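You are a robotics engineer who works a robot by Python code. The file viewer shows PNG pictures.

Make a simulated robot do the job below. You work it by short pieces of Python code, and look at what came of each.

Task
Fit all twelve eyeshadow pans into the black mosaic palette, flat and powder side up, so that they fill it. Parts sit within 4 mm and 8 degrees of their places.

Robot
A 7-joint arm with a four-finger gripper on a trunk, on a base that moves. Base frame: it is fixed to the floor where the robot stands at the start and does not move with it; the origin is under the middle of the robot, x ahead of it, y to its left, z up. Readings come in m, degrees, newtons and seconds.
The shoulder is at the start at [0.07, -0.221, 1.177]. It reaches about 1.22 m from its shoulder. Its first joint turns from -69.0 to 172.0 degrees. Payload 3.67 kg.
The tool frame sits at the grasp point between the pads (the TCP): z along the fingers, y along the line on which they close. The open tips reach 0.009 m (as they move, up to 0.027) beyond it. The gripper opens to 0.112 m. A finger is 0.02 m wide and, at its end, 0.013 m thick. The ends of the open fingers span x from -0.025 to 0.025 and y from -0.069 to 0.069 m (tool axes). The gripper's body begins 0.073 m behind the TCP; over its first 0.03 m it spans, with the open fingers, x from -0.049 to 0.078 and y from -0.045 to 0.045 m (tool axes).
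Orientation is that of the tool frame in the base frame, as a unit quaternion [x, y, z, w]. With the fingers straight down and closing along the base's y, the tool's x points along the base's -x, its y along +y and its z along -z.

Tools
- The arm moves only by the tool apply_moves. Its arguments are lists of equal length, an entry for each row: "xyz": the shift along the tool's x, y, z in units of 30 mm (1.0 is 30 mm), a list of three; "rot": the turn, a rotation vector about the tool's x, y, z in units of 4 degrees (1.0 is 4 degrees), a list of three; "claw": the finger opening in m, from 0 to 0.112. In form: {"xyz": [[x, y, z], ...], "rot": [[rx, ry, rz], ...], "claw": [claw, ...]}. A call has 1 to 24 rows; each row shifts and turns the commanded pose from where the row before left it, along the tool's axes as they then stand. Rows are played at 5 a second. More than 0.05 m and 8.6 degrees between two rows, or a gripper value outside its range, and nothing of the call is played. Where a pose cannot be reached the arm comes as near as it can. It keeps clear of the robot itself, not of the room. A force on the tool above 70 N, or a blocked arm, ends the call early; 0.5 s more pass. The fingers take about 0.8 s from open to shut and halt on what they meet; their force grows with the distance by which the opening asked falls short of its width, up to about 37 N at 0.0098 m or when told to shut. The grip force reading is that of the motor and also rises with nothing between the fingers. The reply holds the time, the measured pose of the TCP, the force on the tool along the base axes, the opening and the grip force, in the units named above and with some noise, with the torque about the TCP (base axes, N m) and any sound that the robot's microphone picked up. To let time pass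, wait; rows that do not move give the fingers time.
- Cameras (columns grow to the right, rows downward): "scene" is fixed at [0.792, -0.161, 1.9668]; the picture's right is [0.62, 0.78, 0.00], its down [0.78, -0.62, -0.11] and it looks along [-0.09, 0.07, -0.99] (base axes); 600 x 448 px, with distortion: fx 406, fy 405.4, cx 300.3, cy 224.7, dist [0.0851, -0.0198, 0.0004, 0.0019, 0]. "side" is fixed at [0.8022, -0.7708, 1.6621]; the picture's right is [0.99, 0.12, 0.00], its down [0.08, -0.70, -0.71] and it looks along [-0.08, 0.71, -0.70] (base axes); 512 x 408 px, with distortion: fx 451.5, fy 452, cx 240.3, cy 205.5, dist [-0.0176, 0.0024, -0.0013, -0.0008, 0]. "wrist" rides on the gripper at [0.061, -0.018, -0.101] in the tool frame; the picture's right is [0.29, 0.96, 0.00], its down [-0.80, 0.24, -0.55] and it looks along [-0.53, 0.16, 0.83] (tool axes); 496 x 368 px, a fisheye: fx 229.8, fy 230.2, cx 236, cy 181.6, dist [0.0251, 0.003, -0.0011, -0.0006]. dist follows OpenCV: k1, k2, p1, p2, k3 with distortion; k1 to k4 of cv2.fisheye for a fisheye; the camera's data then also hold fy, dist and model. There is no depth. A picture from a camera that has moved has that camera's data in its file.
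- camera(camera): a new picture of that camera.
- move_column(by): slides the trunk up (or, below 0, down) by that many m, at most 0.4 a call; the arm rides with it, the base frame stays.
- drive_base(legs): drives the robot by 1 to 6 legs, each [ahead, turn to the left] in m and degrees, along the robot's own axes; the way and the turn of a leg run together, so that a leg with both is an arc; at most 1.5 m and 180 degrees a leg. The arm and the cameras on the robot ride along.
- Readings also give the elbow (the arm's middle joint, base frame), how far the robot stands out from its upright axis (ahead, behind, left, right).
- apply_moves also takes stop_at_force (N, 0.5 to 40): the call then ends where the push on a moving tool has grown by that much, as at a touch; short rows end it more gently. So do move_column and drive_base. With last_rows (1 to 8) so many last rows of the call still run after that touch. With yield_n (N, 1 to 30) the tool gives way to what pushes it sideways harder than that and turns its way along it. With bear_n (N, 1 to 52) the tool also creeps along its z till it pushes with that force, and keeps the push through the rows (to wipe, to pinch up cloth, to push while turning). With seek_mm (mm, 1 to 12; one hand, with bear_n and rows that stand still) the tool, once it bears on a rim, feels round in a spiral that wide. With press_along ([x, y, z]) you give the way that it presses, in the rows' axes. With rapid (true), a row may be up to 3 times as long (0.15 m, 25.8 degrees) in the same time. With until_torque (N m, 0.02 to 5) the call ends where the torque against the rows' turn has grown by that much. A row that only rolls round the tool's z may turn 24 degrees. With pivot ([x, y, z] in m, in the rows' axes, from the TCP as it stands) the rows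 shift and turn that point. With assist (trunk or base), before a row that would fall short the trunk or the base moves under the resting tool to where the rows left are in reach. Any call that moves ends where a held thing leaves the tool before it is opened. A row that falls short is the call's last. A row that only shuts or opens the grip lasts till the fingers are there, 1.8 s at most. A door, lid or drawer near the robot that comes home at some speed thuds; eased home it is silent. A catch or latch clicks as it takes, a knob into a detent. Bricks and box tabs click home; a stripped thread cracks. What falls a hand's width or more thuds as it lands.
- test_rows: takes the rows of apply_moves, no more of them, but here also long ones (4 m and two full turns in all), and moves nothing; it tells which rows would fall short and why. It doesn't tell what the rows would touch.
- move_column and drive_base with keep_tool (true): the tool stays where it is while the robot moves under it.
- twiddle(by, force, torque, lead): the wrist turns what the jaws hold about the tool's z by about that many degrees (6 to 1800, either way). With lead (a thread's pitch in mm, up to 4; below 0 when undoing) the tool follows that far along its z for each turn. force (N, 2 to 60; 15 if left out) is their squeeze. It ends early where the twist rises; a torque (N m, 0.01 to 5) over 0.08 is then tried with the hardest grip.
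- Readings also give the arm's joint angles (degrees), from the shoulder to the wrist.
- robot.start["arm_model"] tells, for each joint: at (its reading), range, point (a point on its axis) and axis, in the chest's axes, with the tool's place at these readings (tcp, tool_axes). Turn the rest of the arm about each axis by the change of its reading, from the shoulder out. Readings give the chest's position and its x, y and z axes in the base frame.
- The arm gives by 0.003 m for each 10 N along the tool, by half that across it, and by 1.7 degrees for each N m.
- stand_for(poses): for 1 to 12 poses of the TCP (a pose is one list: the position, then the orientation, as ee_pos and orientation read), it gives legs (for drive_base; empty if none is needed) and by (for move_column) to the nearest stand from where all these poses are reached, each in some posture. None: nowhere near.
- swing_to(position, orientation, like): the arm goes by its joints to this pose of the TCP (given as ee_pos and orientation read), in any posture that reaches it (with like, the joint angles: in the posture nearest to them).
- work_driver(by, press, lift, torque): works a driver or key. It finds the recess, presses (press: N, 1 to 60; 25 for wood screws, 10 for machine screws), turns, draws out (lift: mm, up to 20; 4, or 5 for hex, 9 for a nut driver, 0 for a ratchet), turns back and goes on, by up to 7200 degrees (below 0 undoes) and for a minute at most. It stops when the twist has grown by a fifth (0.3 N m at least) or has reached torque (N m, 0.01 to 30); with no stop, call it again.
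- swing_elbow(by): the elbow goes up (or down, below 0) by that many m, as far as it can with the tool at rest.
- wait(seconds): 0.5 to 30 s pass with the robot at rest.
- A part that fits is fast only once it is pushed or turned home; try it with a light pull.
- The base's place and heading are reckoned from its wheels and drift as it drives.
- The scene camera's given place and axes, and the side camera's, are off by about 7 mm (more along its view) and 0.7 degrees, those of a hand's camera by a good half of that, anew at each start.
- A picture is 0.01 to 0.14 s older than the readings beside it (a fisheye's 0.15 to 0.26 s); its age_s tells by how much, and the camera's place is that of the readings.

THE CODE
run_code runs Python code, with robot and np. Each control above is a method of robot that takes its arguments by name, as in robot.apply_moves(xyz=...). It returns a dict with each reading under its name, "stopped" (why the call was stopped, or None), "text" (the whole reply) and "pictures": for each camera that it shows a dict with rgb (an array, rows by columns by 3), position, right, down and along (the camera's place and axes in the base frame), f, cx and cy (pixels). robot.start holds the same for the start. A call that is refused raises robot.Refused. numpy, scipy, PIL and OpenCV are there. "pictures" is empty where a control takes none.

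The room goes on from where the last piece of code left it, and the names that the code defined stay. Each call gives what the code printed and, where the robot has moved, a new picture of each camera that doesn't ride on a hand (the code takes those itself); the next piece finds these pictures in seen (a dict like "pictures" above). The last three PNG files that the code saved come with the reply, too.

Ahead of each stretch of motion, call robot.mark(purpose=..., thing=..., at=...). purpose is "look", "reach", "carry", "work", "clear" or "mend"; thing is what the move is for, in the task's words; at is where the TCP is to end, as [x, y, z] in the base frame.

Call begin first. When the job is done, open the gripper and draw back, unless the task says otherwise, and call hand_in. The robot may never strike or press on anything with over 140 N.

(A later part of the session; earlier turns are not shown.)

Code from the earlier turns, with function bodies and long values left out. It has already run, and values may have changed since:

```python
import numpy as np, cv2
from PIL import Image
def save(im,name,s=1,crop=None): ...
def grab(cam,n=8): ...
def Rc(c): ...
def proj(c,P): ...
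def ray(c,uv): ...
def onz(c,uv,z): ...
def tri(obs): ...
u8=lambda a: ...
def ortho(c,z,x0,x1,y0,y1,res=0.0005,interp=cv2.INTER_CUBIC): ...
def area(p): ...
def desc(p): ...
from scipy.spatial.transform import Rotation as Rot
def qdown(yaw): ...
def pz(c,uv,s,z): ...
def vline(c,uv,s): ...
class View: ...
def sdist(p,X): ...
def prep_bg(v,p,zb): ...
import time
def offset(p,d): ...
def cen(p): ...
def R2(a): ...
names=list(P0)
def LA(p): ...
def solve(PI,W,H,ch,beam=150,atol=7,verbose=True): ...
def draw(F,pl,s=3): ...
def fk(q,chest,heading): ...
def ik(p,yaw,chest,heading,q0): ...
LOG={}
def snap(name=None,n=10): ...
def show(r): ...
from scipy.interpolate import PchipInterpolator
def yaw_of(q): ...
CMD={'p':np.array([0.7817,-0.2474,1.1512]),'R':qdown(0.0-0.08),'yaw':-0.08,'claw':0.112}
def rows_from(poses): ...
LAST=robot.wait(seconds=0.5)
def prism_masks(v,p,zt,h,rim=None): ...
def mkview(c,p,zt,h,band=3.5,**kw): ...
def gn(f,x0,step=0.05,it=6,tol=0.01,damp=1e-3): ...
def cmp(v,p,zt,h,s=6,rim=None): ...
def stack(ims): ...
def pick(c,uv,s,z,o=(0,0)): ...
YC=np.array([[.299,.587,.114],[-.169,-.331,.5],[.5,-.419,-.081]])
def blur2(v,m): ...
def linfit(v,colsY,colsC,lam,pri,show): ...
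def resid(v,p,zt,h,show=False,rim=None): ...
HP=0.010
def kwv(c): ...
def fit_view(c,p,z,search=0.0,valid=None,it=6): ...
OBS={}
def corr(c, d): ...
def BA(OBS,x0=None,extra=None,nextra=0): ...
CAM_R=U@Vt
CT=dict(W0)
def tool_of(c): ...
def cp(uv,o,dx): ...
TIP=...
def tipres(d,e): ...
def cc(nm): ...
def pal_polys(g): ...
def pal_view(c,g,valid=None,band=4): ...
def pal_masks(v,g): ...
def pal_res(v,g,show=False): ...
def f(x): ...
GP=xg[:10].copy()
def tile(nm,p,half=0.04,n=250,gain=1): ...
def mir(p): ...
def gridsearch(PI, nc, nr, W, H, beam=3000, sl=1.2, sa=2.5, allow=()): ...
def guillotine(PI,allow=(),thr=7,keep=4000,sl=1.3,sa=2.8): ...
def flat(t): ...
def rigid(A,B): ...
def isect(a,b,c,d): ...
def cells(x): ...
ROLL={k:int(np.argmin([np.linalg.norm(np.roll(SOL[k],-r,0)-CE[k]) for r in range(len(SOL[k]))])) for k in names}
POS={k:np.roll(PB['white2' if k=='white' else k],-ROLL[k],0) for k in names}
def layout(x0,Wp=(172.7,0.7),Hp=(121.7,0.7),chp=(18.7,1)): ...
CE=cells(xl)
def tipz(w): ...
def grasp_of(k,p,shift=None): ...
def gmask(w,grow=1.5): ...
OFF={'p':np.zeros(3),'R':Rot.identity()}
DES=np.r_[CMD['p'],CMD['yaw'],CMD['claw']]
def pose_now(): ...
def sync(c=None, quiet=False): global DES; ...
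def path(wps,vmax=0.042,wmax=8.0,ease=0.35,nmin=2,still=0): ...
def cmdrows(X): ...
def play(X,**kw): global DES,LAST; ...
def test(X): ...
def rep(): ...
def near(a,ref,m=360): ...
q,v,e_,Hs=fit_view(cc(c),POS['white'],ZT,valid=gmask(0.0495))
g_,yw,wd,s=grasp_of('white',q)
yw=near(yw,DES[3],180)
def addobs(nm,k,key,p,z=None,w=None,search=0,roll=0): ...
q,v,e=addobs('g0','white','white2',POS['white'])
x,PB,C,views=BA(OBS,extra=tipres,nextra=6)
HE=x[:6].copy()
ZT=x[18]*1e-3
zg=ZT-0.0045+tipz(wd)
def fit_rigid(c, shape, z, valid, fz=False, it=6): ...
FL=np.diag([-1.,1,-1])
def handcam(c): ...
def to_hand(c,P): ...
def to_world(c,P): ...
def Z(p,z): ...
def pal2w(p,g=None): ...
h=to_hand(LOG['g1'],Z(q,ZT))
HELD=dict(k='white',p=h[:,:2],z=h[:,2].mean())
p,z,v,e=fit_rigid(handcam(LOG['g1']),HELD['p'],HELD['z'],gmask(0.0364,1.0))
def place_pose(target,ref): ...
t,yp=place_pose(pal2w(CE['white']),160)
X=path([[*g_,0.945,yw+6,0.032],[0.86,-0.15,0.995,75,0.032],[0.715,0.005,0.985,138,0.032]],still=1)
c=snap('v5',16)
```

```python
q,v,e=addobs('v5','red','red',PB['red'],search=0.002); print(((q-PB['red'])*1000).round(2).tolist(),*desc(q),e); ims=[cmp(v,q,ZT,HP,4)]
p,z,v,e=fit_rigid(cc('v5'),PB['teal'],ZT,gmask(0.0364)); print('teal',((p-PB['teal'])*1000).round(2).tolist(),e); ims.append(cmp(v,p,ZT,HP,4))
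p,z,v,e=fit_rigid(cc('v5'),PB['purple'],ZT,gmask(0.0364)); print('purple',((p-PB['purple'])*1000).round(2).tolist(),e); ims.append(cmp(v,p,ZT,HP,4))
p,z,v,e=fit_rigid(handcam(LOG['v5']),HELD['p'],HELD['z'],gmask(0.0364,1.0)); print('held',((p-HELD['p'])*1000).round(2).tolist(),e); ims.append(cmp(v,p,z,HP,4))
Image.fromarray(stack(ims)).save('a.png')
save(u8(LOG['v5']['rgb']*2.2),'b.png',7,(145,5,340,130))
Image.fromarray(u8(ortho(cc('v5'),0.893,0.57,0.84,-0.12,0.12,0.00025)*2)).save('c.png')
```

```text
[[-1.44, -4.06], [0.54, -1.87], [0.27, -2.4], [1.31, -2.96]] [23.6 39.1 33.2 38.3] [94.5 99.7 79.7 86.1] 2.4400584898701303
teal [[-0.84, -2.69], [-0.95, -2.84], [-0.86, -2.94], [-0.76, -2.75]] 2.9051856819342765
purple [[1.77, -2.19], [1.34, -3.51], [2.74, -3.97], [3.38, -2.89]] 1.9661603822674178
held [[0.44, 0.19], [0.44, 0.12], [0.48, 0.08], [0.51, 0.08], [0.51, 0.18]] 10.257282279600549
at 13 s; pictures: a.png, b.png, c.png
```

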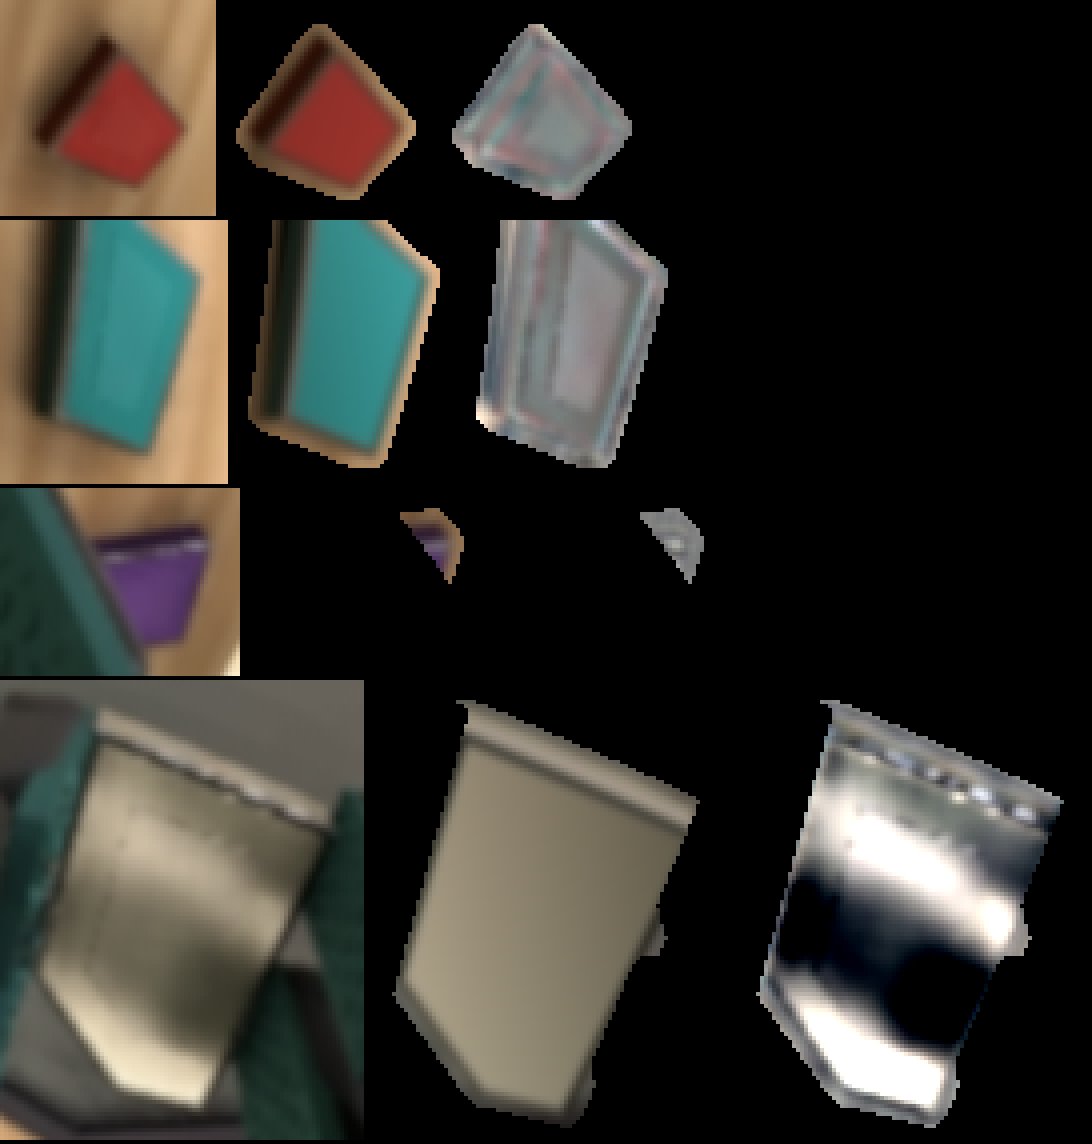

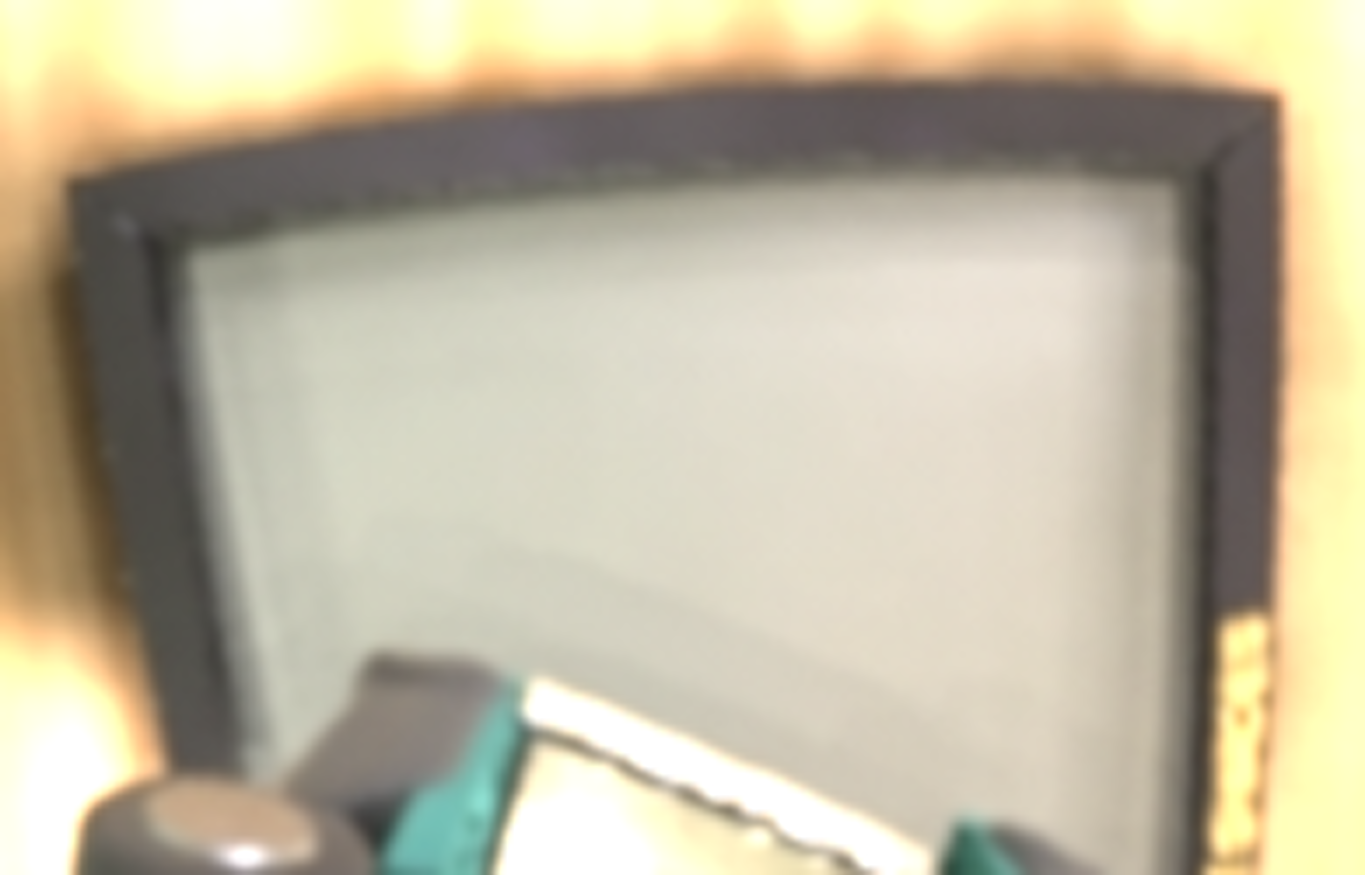

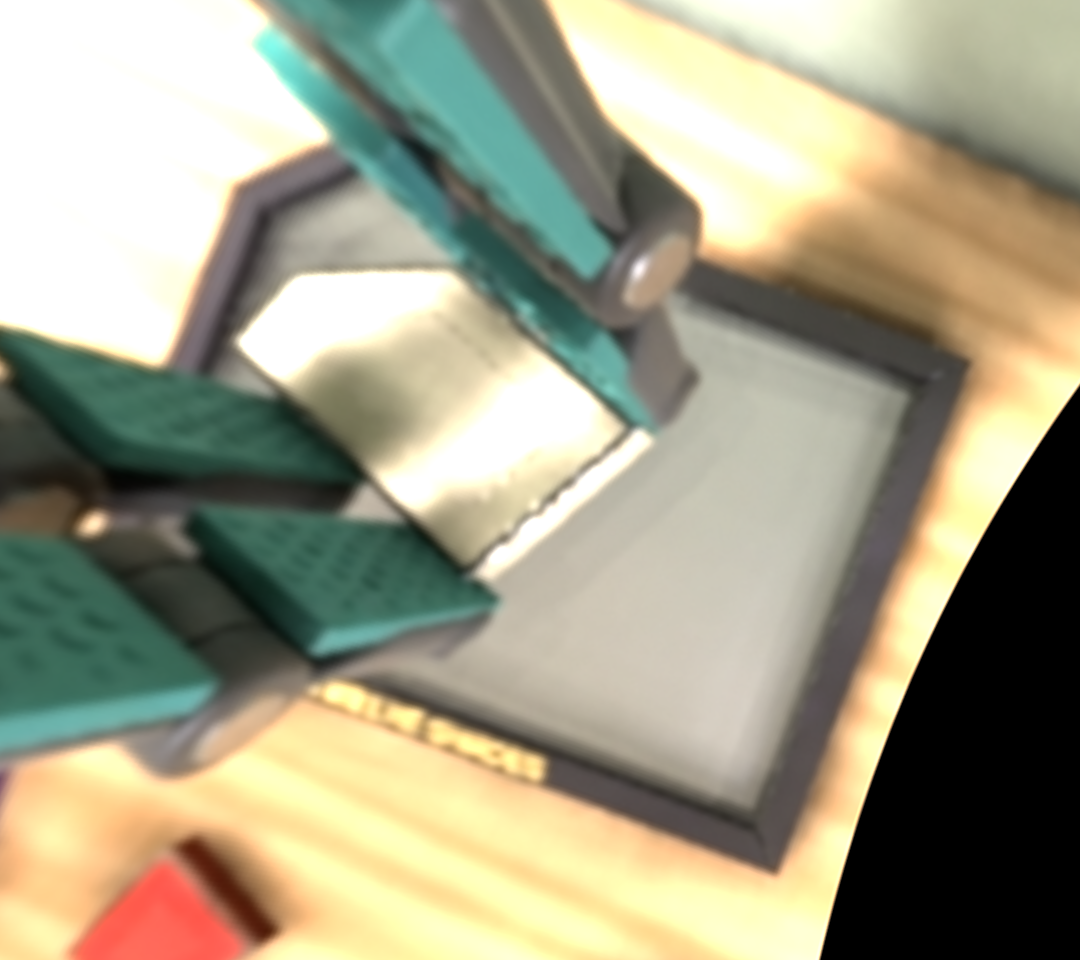

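```python
A=[];b=[]
for nm in ('v0','v1','v2','v3','v4','g0','g1','v5'):
    c=LOG[nm]; R=Rc(c).T@CAM_R; A.append(np.c_[R,np.eye(3)]); b.append(c['position']-c['read']['ee_pos'])
    print(nm,((c['position']-c['read']['ee_pos'])@R*1000).round(1))
A=np.vstack(A);b=np.concatenate(b)
print(np.linalg.lstsq(np.vstack([A,np.c_[np.eye(3),np.zeros((3,3))]*0.1]),np.r_[b,np.array([.061,-.018,-.101])*.1],rcond=None)[0]*1000)
c=cc('v5'); p,z,v,e=fit_rigid(c,PB['teal'],ZT,gmask(0.0364)); OBS['v5','teal']=dict(uv=proj(c,Z(p,ZT)),q=p)
OBS['v5','red']['uv']=proj(c,Z(fit_rigid(c,PB['red']+[0,-0.003],ZT,gmask(0.0364))[0],ZT))
def tipres(d,e):
    c=corr(CT,d); r=[e[0]/0.6,e[3]/0.5,e[4]/0.5,e[5]/0.5,e[6]/0.5,e[7]/2]
    for i,(w,uv,ii) in enumerate(TIP):
        z=(np.array([9,21,25])[i]+e[i])*1e-3; a=0.025+e[3]*1e-3; b=0.005+e[4]*1e-3; h=w/2+e[5]*1e-3
        P=np.array([[x,s*h,z] for s in (-1,1) for x in (a,b,-b,-a)])[list(ii)]+[e[6]*1e-3,e[7]*1e-3,0]
        r+=list((proj(c,P)-uv).ravel()/0.6)
    return np.array(r)
x,PB2,C,views=BA(OBS,extra=tipres,nextra=8); e=x[19+6*len(views):27+6*len(views)]; print('tips',e.round(2)); print(views);print(x[19:19+6*len(views)].reshape(-1,6).round(2))
```

```text
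v0 [  60.2  -19.6 -101. ]
v1 [  60.1  -20.2 -101.6]
v2 [  61.4  -19.4 -100.2]
v3 [  61.3  -19.5 -102.3]
v4 [  61.1  -19.4 -100.6]
g0 [  61.1  -18.8 -102.2]
g1 [  60.6  -18.7 -101.9]
v5 [  62.5  -19.3 -102. ]
[  61.43122367  -18.85769561 -101.23452897    0.68405654   -0.41503794    0.23159613]
rms 0.87 hand [-2.22  2.31  5.14  0.39  0.01  0.12] [0.52 0.52 0.71 0.08 0.08 0.08] z 890.94 0.95
scene [-23.07   8.88 -14.     0.72   1.28  -0.28] side [-14.46   6.38  -1.22   0.64   0.91   0.17]
tips [-0.02  1.13  0.33 -0.04  0.28  0.31 -0.1  -1.59]
['g0', 'v0', 'v1', 'v2', 'v3', 'v4', 'v5']
[[-0.38 -0.14  0.01  0.01 -0.02 -0.  ]
 [ 0.37  0.31 -0.02 -0.08  0.15 -0.1 ]
 [-0.12  0.09  0.48 -0.04 -0.01 -0.04]
 [ 0.11 -0.25 -0.79  0.06  0.04 -0.  ]
 [ 0.29  0.29  0.18 -0.02 -0.01  0.04]
 [ 0.07 -0.08  0.27  0.02 -0.03  0.03]
 [-0.07  0.09 -0.1  -0.02  0.01 -0.01]]
at 13 s; pictures: none, as the robot has not moved
```

```python
CAM_T=np.array([0.061,-0.0179,-0.101]); CT['position']=CAM_T
_tr=tipres
def tipres2(d,e): return np.r_[_tr(d,e),e[7]/0.5]
x,PB,C,views=BA(OBS,extra=tipres2,nextra=8); e=x[19+6*len(views):27+6*len(views)]; print('tips',e.round(2))
HE=x[:6].copy(); SC=x[6:12].copy(); SD=x[12:18].copy(); ZT=x[18]*1e-3
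POS={k:np.roll(PB['white2' if k=='white' else k],-ROLL[k],0) for k in names}
print(corr(CT,HE)['position'])
# a more flexible shading of the top face, and only a band round the edges
def mkview(c,p,zt,h,band=3.5,inband=4.5,**kw):
    T=Z(p,zt); v=View(c,np.r_[T,T-[0,0,h]],**kw); prep_bg(v,p,zt-h)
    e=np.roll(p,-1,0)-p; v.front=(np.c_[e[:,1],-e[:,0]]*(c['position'][:2]-p)).sum(1)/np.linalg.norm(e,axis=1)>0.003
    ds=lambda b:cv2.resize(b.reshape(v.shape).astype(np.float32),(v.u1-v.u0,v.v1-v.v0),interpolation=cv2.INTER_AREA)
    ms=prism_masks(v,p,zt,h); m=ds(sum(ms))>0.3
    v.sel=(cv2.distanceTransform((~m).astype(np.uint8),cv2.DIST_L2,3)<band)&v.valid
    v.rbf=[]
    if c['model']=='fisheye' and band<10:
        v.sel&=cv2.distanceTransform((ds(ms[0])>0.5).astype(np.uint8),cv2.DIST_L2,3)<inband
        if v.sel.sum()>500:
            X=v.plane(zt); pts=[a+b*t for a,b in zip(p,e) for t in np.arange(0,1,1/max(1,round(np.linalg.norm(b)/0.013)))]
            v.rbf=[ds(np.exp(-((X-a)**2).sum(1)/(2*0.008**2))) for a in pts]
    return v
def resid(v,p,zt,h,show=False,rim=None):
    n=len(p); bb=[blur2(v,m) for m in prism_masks(v,p,zt,h,rim)]; CC=[]
    for i in (0,1):
        ms=[b[i] for b in bb]; out=1-sum(ms)
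        CC.append([ms[0],ms[0]*v.lin[0],ms[0]*v.lin[1]]+ms[1:]+[out*b for b in v.bg]+[ms[0]*b for b in v.rbf]+[out*b for b in v.rbf])
    if not hasattr(v,'tc'): a=np.clip(ms[0][v.sel],0,1)**4; v.tc=a@v.img[v.sel]/max(a.sum(),1e-6)
    N=len(CC[0]); lam=np.full(N,1e-3); pri=np.zeros((N,3))
    lam[3:3+n]=np.where(v.front,0.3,3.0); pri[3:3+n]=np.where(v.front[:,None],75,45)
    lam[3+n:2+len(ms)]=0.3; pri[3+n:2+len(ms)]=v.tc*0.55
    if v.rbf: lam[-2*len(v.rbf):]=0.2
    return linfit(v,CC[0],CC[1],lam,pri,show)
h=to_hand(LOG['g1'],Z(POS['white'],ZT)); HELD=dict(k='white',p=h[:,:2],z=h[:,2].mean()); ims=[]
for nm in ('g1','v5'):
    p,z,v,e=fit_rigid(handcam(LOG[nm]),HELD['p'],HELD['z'],gmask(0.0364,0.5)); print(nm,(p*1000).round(2).tolist(),z,e); ims.append(cmp(v,p,z,HP,4))
print((HELD['p']*1000).round(2).tolist()); HELD['p']=p
VP=[pal_view(cc(n),GP,valid=gmask(LOG[n]['read']['gripper_width']) if n[0]=='v' else None) for n in ('v1','v2','v3')]
vm=gmask(0.0364).astype(np.uint8); cv2.fillConvexPoly(vm,np.round(cv2.convexHull(proj(handcam(LOG['v5']),np.r_[Z(offset(p,.002),z),Z(offset(p,.002),z-HP)]).astype(np.float32))).astype(np.int32),0)
VP.append(pal_view(cc('v5'),GP+[0,-2,0,0,0,0,0,0,0,0],valid=vm>0,band=6))
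t0=time.time()
xg,r,Hs=gn(lambda x:np.concatenate([pal_res(v,x) for v in VP]),GP+[0,-2,0,0,0,0,0,0,0,0],step=0.1,it=6,tol=0.03); print(xg.round(2),np.sqrt(np.mean(r**2)),time.time()-t0)
GP=xg.copy(); v=VP[-1]; im=pal_res(v,GP,True); ims.append(cv2.resize(u8(np.hstack([v.img*1.8,im*1.8,np.where(v.sel[...,None],128+4*(v.img-im),0)])),None,fx=2.5,fy=2.5,interpolation=cv2.INTER_NEAREST))
Image.fromarray(stack(ims)).save('a.png')
sync(LOG['v5']); t,yp=place_pose(pal2w(CE['white']),160); print(t,yp)
```

```text
rms 0.84 hand [-2.03  2.01  5.01  0.33 -0.05  0.12] [0.41 0.51 0.71 0.08 0.08 0.07] z 890.75 0.92
scene [-23.71   6.86 -17.15   0.62   1.31  -0.31] side [-16.67   2.79  -1.91   0.42   1.03   0.11]
tips [ 0.    1.18  0.37  0.01  0.28  0.35  0.11 -0.01]
[ 0.05615687 -0.01856094 -0.09793875]
g1 [[-23.57, -18.13], [15.68, -17.79], [33.15, -0.11], [33.21, 15.5], [-19.09, 17.83]] -0.021815267604995737 3.0655765982217504
v5 [[-23.47, -17.91], [15.78, -17.59], [33.26, 0.08], [33.33, 15.69], [-18.97, 18.05]] -0.021815267604995737 4.3898098183112095
[[-24.6, -17.43], [14.65, -17.48], [32.3, 0.03], [32.51, 15.63], [-19.76, 18.49]]
[702.06  -0.47 -20.6  169.15 118.83  16.15   8.66 894.52 889.78  -1.37] 3.2999352562776356 21.078185081481934
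at [0.716  0.0041 0.9854] off mm [ 1.62 -0.93  0.39] deg [ 0.01  0.19 -0.14] tilt/yaw err [ 0.01  0.19 -0.14]
[0.66998329 0.05755816] 158.9344333182149
at 13 s; pictures: a.png
```

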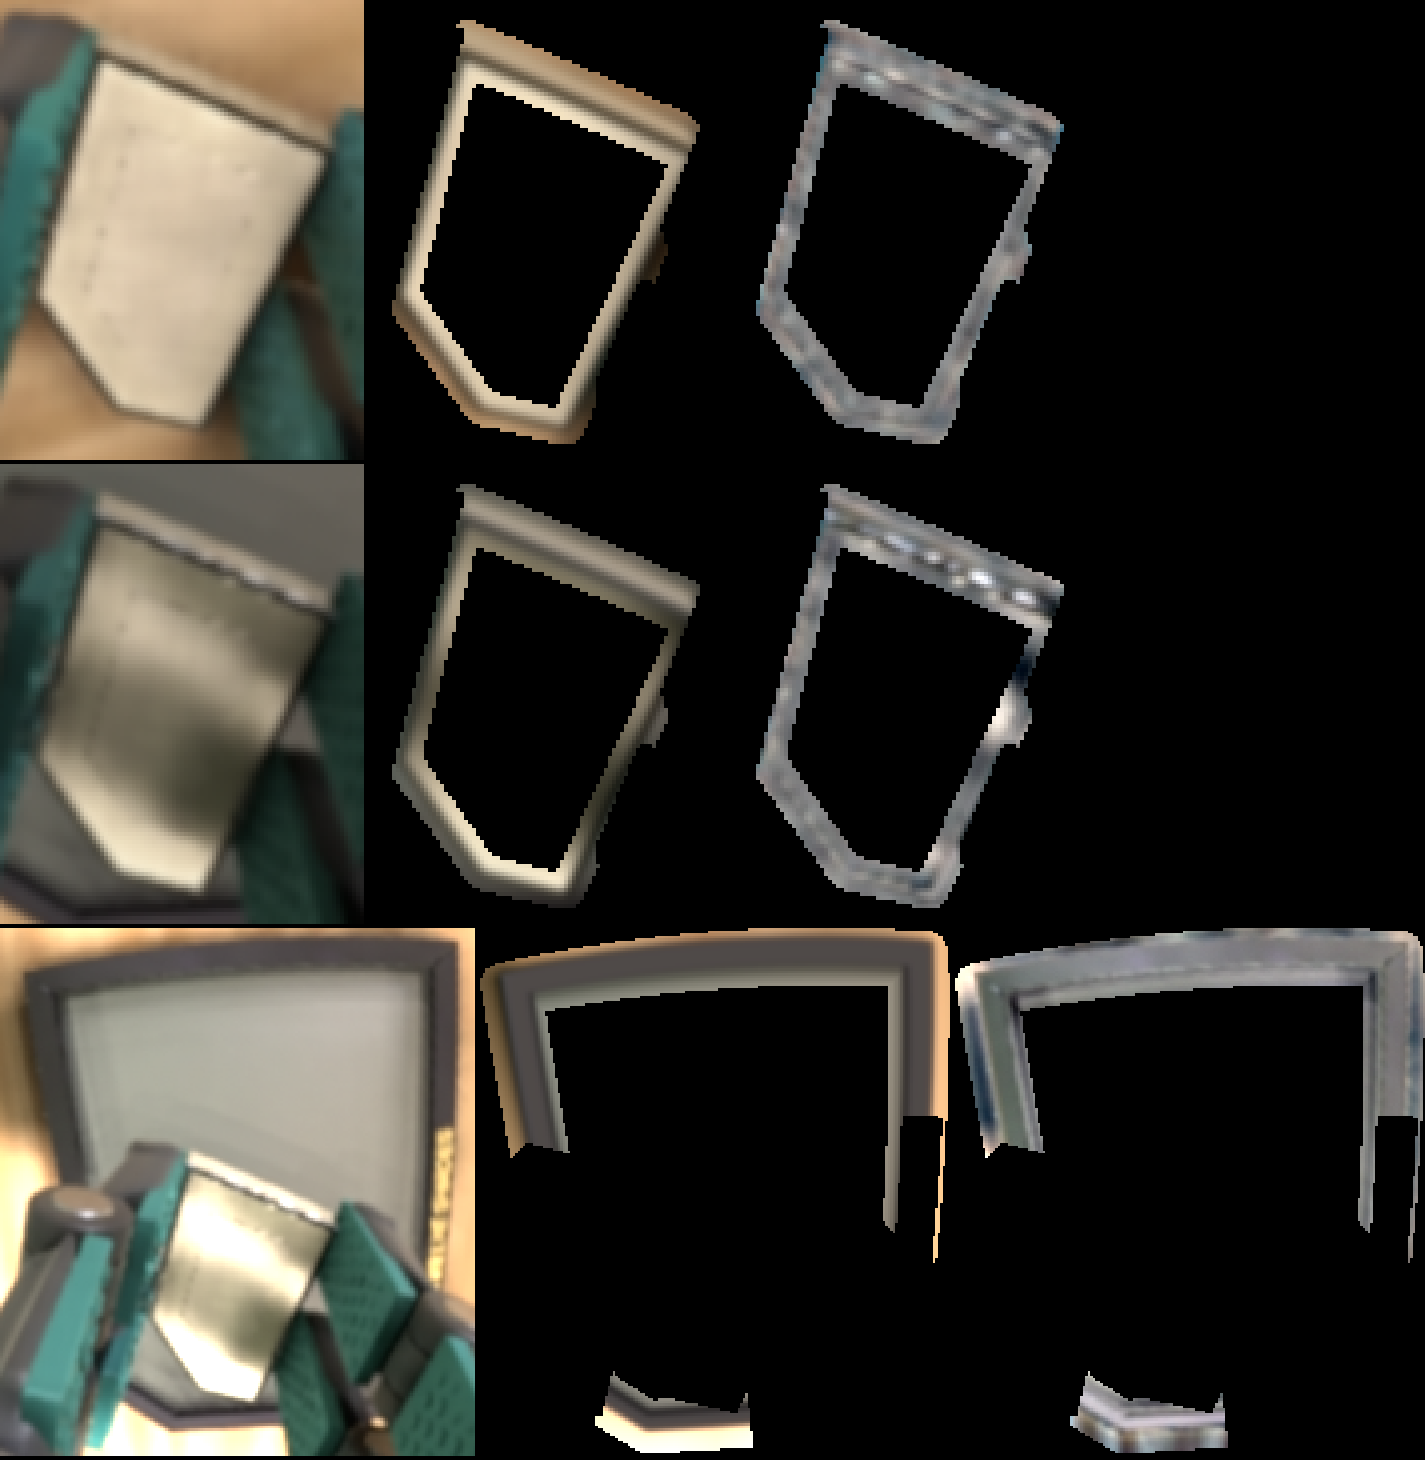

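```python
X=path([[0.6690,0.0575,0.940,158.9,0.032]],vmax=0.025,still=1); print(X.round(3))
play(X); rep(); c=snap('v6',20); sync(c)
save(u8(c['rgb']*1.5),'a.png',3)
Image.fromarray(u8(ortho(cc('v6'),0.893,0.6,0.84,-0.1,0.12,0.0002)*2)).save('c.png')
```

```text
[[  0.71    0.011   0.979 140.714   0.032]
 [  0.698   0.025   0.968 146.143   0.032]
 [  0.685   0.039   0.956 151.571   0.032]
 [  0.673   0.053   0.944 157.      0.032]
 [  0.669   0.058   0.94  158.9     0.032]
 [  0.669   0.058   0.94  158.9     0.032]]
t 14.6 F [-0.5, -0.1, -0.4] M [-0.01, 0.02, 0.01] w 0.0364 ff 15.0 J [135.1, 3.9, 39.4, 118.2, -52.4, -38.0, -85.4] elbow [0.5471, -0.237, 1.5274] {}
at [0.6663 0.0578 0.9407] off mm [-1.07 -0.68  1.08] deg [-0.06  0.09 -0.07] tilt/yaw err [-0.07 -0.1   0.07]
at 15 s; pictures: scene, side, a.png, c.png
```

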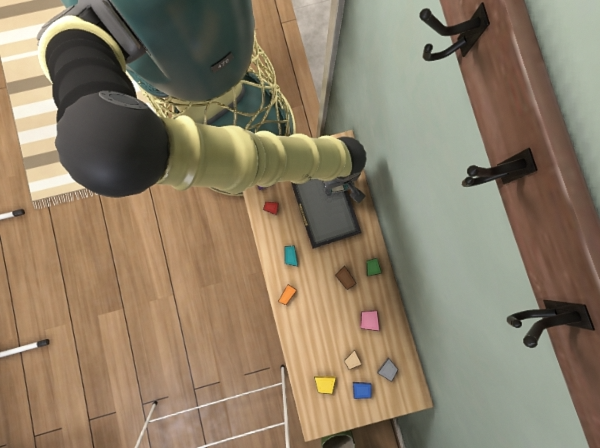

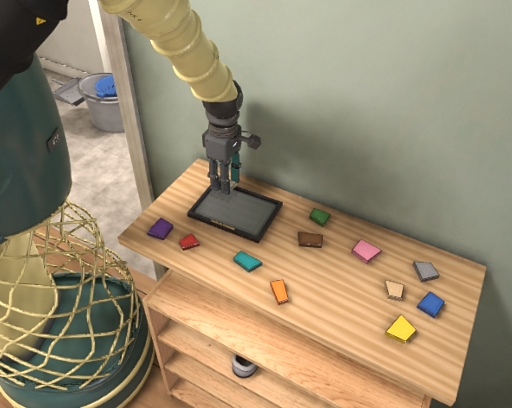

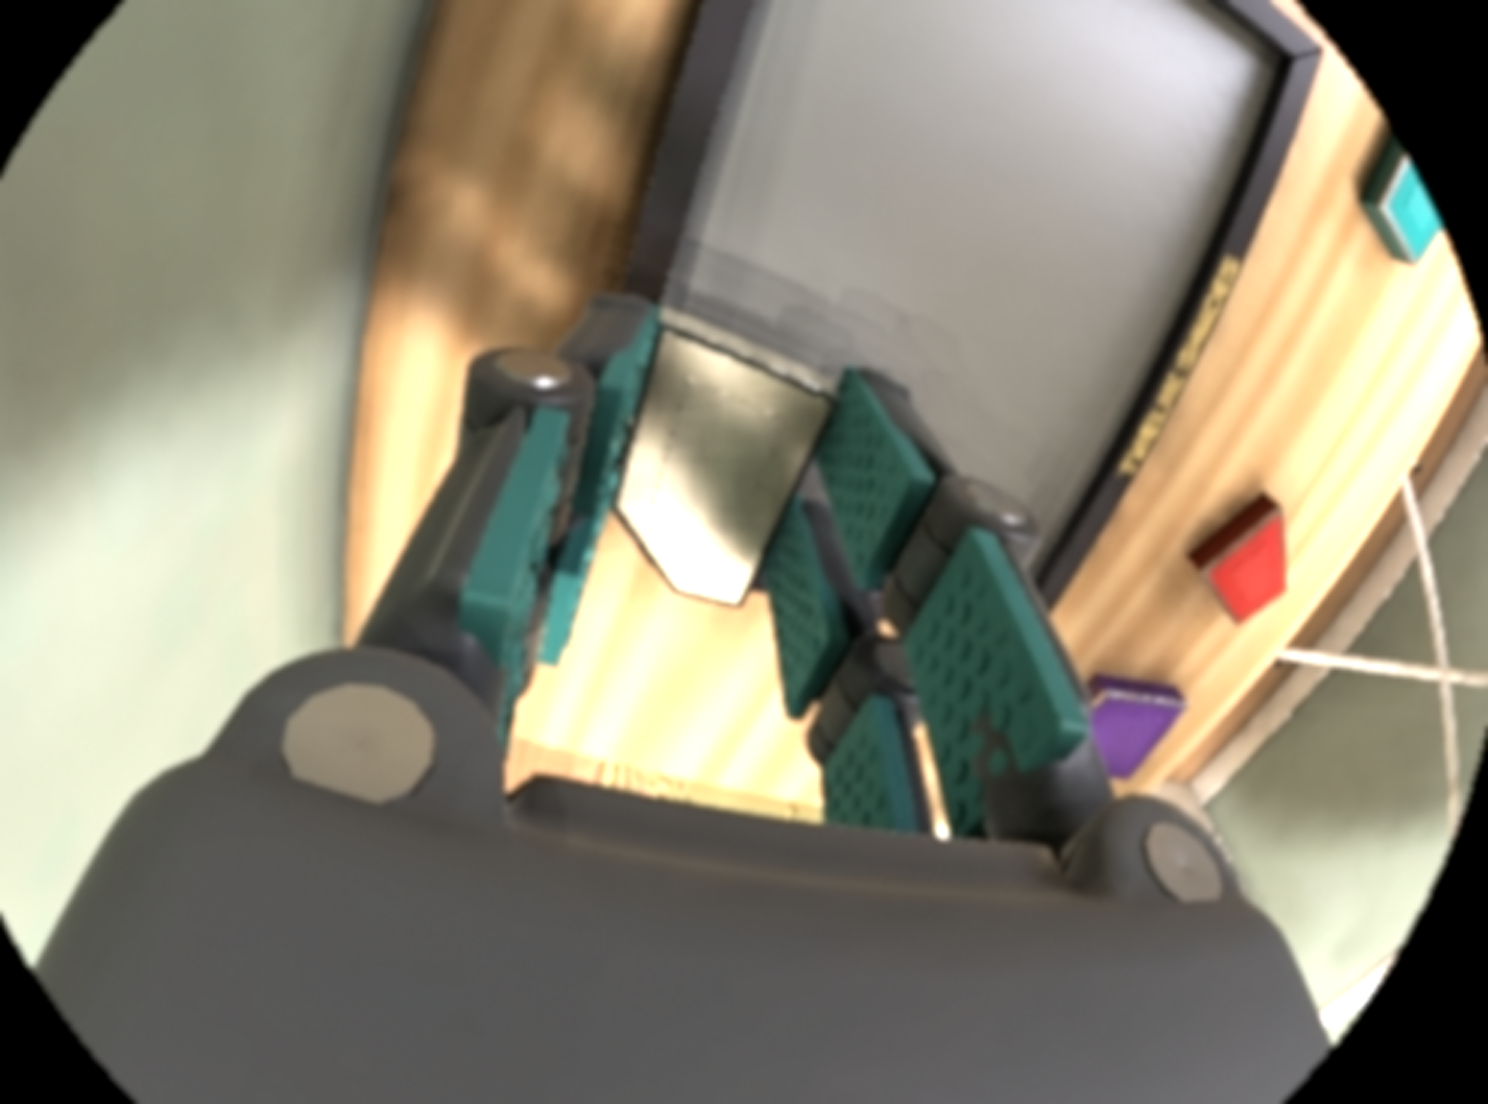

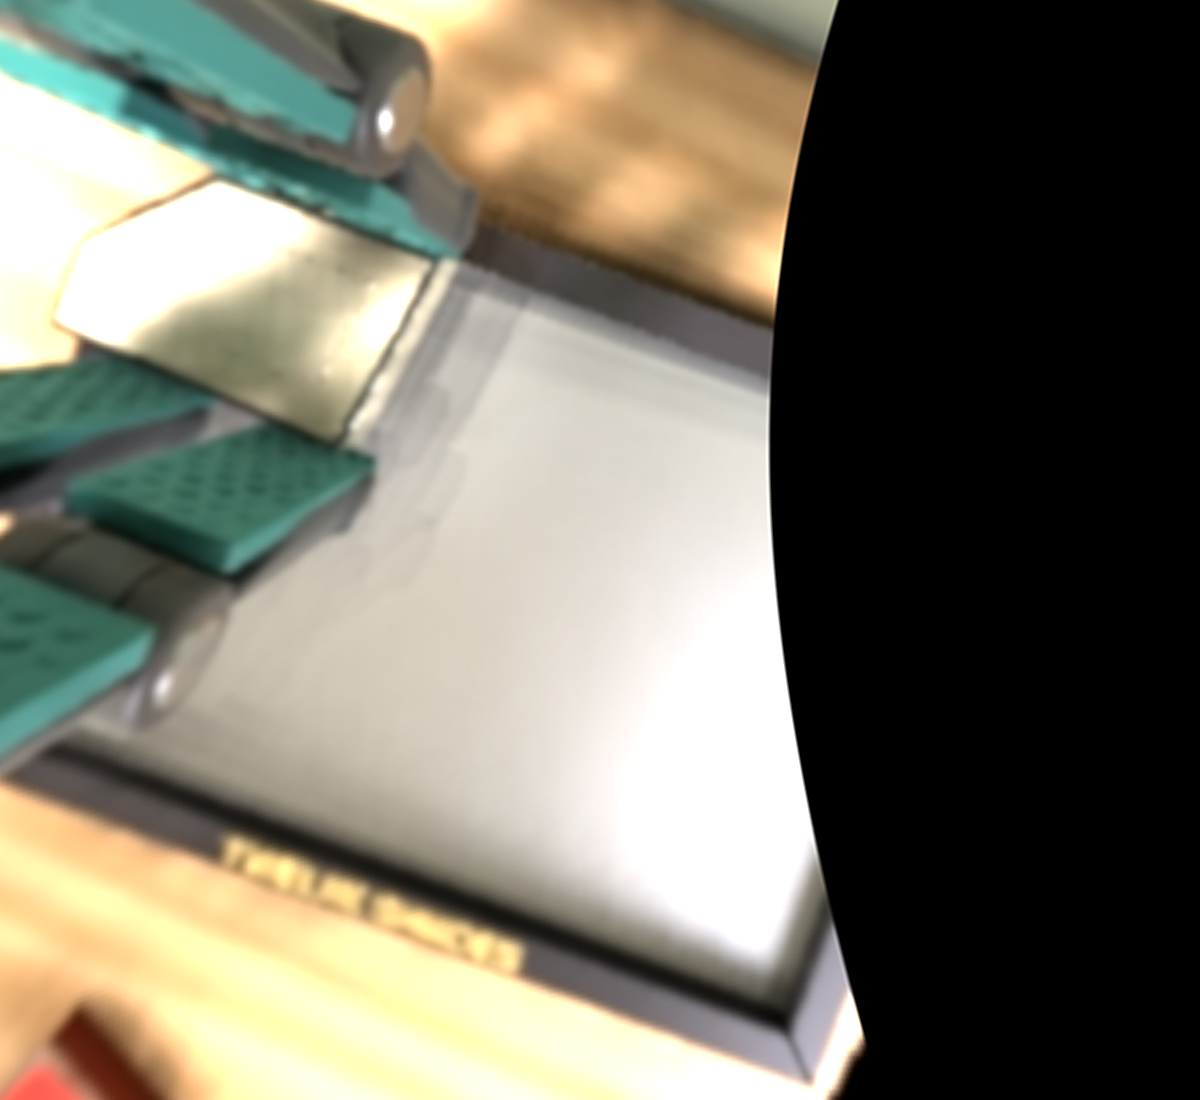

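```python
def heldmask(w,grow=2.0):
    vm=gmask(w,grow).astype(np.uint8)
    if HELD: 
        p=offset(HELD['p'],.002); cv2.fillConvexPoly(vm,np.round(cv2.convexHull(proj(handcam(CT),np.r_[Z(p,HELD['z']),Z(p,HELD['z']-HP-.001)]).astype(np.float32))).astype(np.int32),0)
    return vm>0
MASK={'v5':heldmask(0.0364),'v6':heldmask(0.0364)}
for n in ('v0','v1','v2','v3','v4'): MASK[n]=gmask(LOG[n]['read']['gripper_width'])
G0=np.array([700.5,1.0,-20.6,173,121.5,18.3,8,893,888,0])
def profile(nm,side,g,z,rng=None,offs=np.arange(-10,16,0.1)):
    W,H,ch=g[3:6]; Fp=np.array([[0,0],[W,0],[W,H],[ch,H],[0,H-ch]],float); a,b=Fp[side],Fp[(side+1)%5]; L=np.linalg.norm(b-a); e=(b-a)/L; n=np.array([e[1],-e[0]])
    s=np.arange(*(rng or (6,L-6)),0.5)
    if side==0: s=s[abs(s-L/2)>37]
    P=a+s[:,None,None]*e+offs[None,:,None]*n; Pw=pal2w(P.reshape(-1,2),g); c=cc(nm)
    uv=proj(c,Z(Pw,z)).reshape(len(s),len(offs),2).astype(np.float32)
    im=cv2.remap(np.asarray(c['rgb'],np.float32),uv[...,0],uv[...,1],cv2.INTER_CUBIC)
    m=MASK.get(nm,np.ones(c['rgb'].shape[:2],bool)); ok=cv2.remap(m.astype(np.float32),uv[...,0],uv[...,1],cv2.INTER_NEAREST)[:,(offs>-3)&(offs<12)].min(1)>0
    if ok.sum()<8: return None
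    cam=(R2(-np.radians(g[2]))@(c['position'][:2]*1000-g[:2])+[W/2,H/2]-a)@n
    return offs,im[ok].mean(0),s[ok].mean(),ok.sum()/2,-cam/((c['position'][2]-z)*1000)
def plot(curves,W=700,H=260,ymax=120,title=''):
    im=np.full((H,W,3),255,np.uint8); X=lambda o:(o+10)/26*W
    for o in range(-10,16): cv2.line(im,(int(X(o)),0),(int(X(o)),H),(150,150,150) if o%5==0 else (230,230,230),1); 
    for o in range(-10,16,5): cv2.putText(im,str(o),(int(X(o))+2,H-4),0,0.45,(0,0,0))
    cs=[(255,0,0),(0,150,0),(0,0,255),(200,120,0),(160,0,160),(0,160,160),(0,0,0)]
    for i,(lab,o,y) in enumerate(curves):
        cv2.polylines(im,[np.c_[X(o)*16,(H-y/ymax*H)*16].astype(np.int32)],False,cs[i%7],1,cv2.LINE_AA,4); cv2.putText(im,lab,(W//2-30,30+16*i),0,0.45,cs[i%7])
    cv2.putText(im,title,(5,15),0,0.5,(0,0,0)); return im
ims=[]
for side,t_ in enumerate(('front','right','back','chamfer','left')):
    cv=[]
    for nm in ('v1','v2','v3','v5','v6','S0'):
        r=profile(nm,side,G0,0.893)
        if r: cv.append(('%s len %d tan %.2f'%(nm,r[3],r[4]),r[0],r[1]@YC[0]))
    ims.append(plot(cv,title=t_,H=340))
ims.append(ims[0]*0)
Image.fromarray(np.vstack([np.hstack(ims[i:i+2]) for i in (0,2,4)])).save('a.png')
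```

```text
at 15 s; pictures: a.png
```

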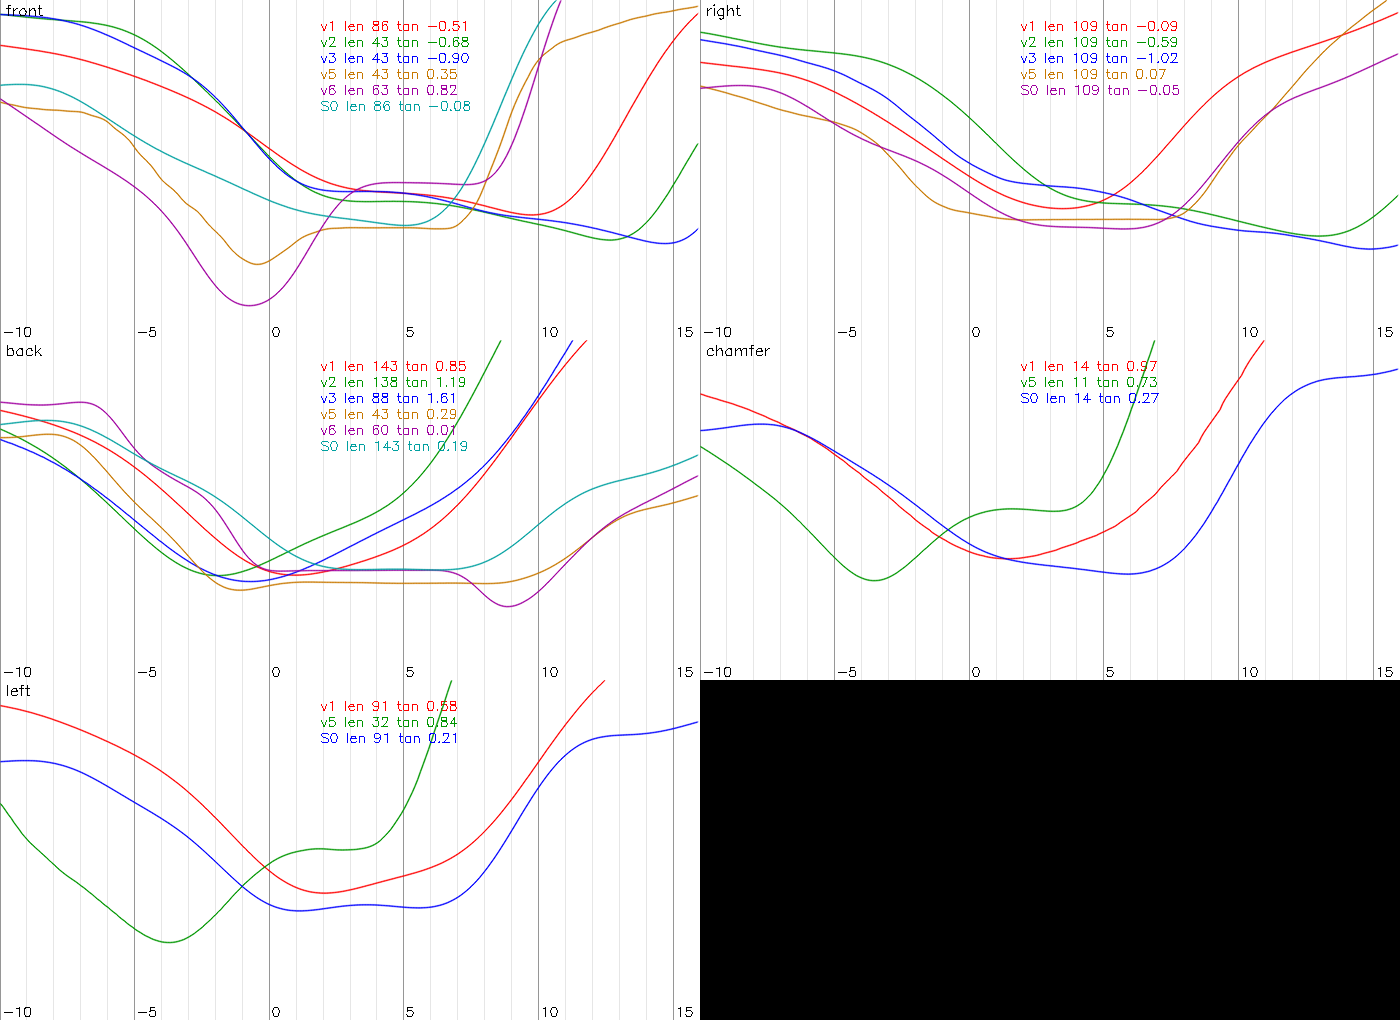

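```python
LOG['D3']=grab('side',10); LOG['S3']=grab('scene',10)
a=LOG['D1']['rgb'];b=LOG['D3']['rgb']
Image.fromarray(np.vstack([cv2.resize(u8(i[170:260,140:300]),None,fx=6,fy=6,interpolation=cv2.INTER_CUBIC) for i in (a,b,128+2*(a-b))])).save('a.png')
def overlay(nm,g,z,s=4,crop=None,gain=1.5,extra=()):
    c=cc(nm); im=cv2.resize(u8(c['rgb']*gain),None,fx=s,fy=s,interpolation=cv2.INTER_CUBIC)
    for p,zz in [(p,z) for p in pal_polys(g)]+list(extra):
        P=np.concatenate([p[i]+(p[(i+1)%len(p)]-p[i])*np.linspace(0,1,20)[:,None] for i in range(len(p))])
        cv2.polylines(im,[np.round(((proj(c,Z(P,zz))+.5)*s-.5)*16).astype(np.int32)],True,(255,0,0),1,cv2.LINE_AA,4)
    return im if crop is None else im[crop[1]*s:crop[3]*s,crop[0]*s:crop[2]*s]
G1=np.array([700.5,0.3,-20.6,173,120.6,18,8.8,894.7,888,0])
Image.fromarray(overlay('v5',G1,0.8947,5,(145,5,420,230),extra=[(PB['red'],ZT),(PB['teal'],ZT),(PB['purple'],ZT)])).save('b.png')
Image.fromarray(overlay('v6',G1,0.8947,5,(190,0,496,270),extra=[(PB['red'],ZT),(PB['teal'],ZT),(PB['purple'],ZT)])).save('c.png')
```

```text
at 15 s; pictures: a.png, b.png, c.png
```

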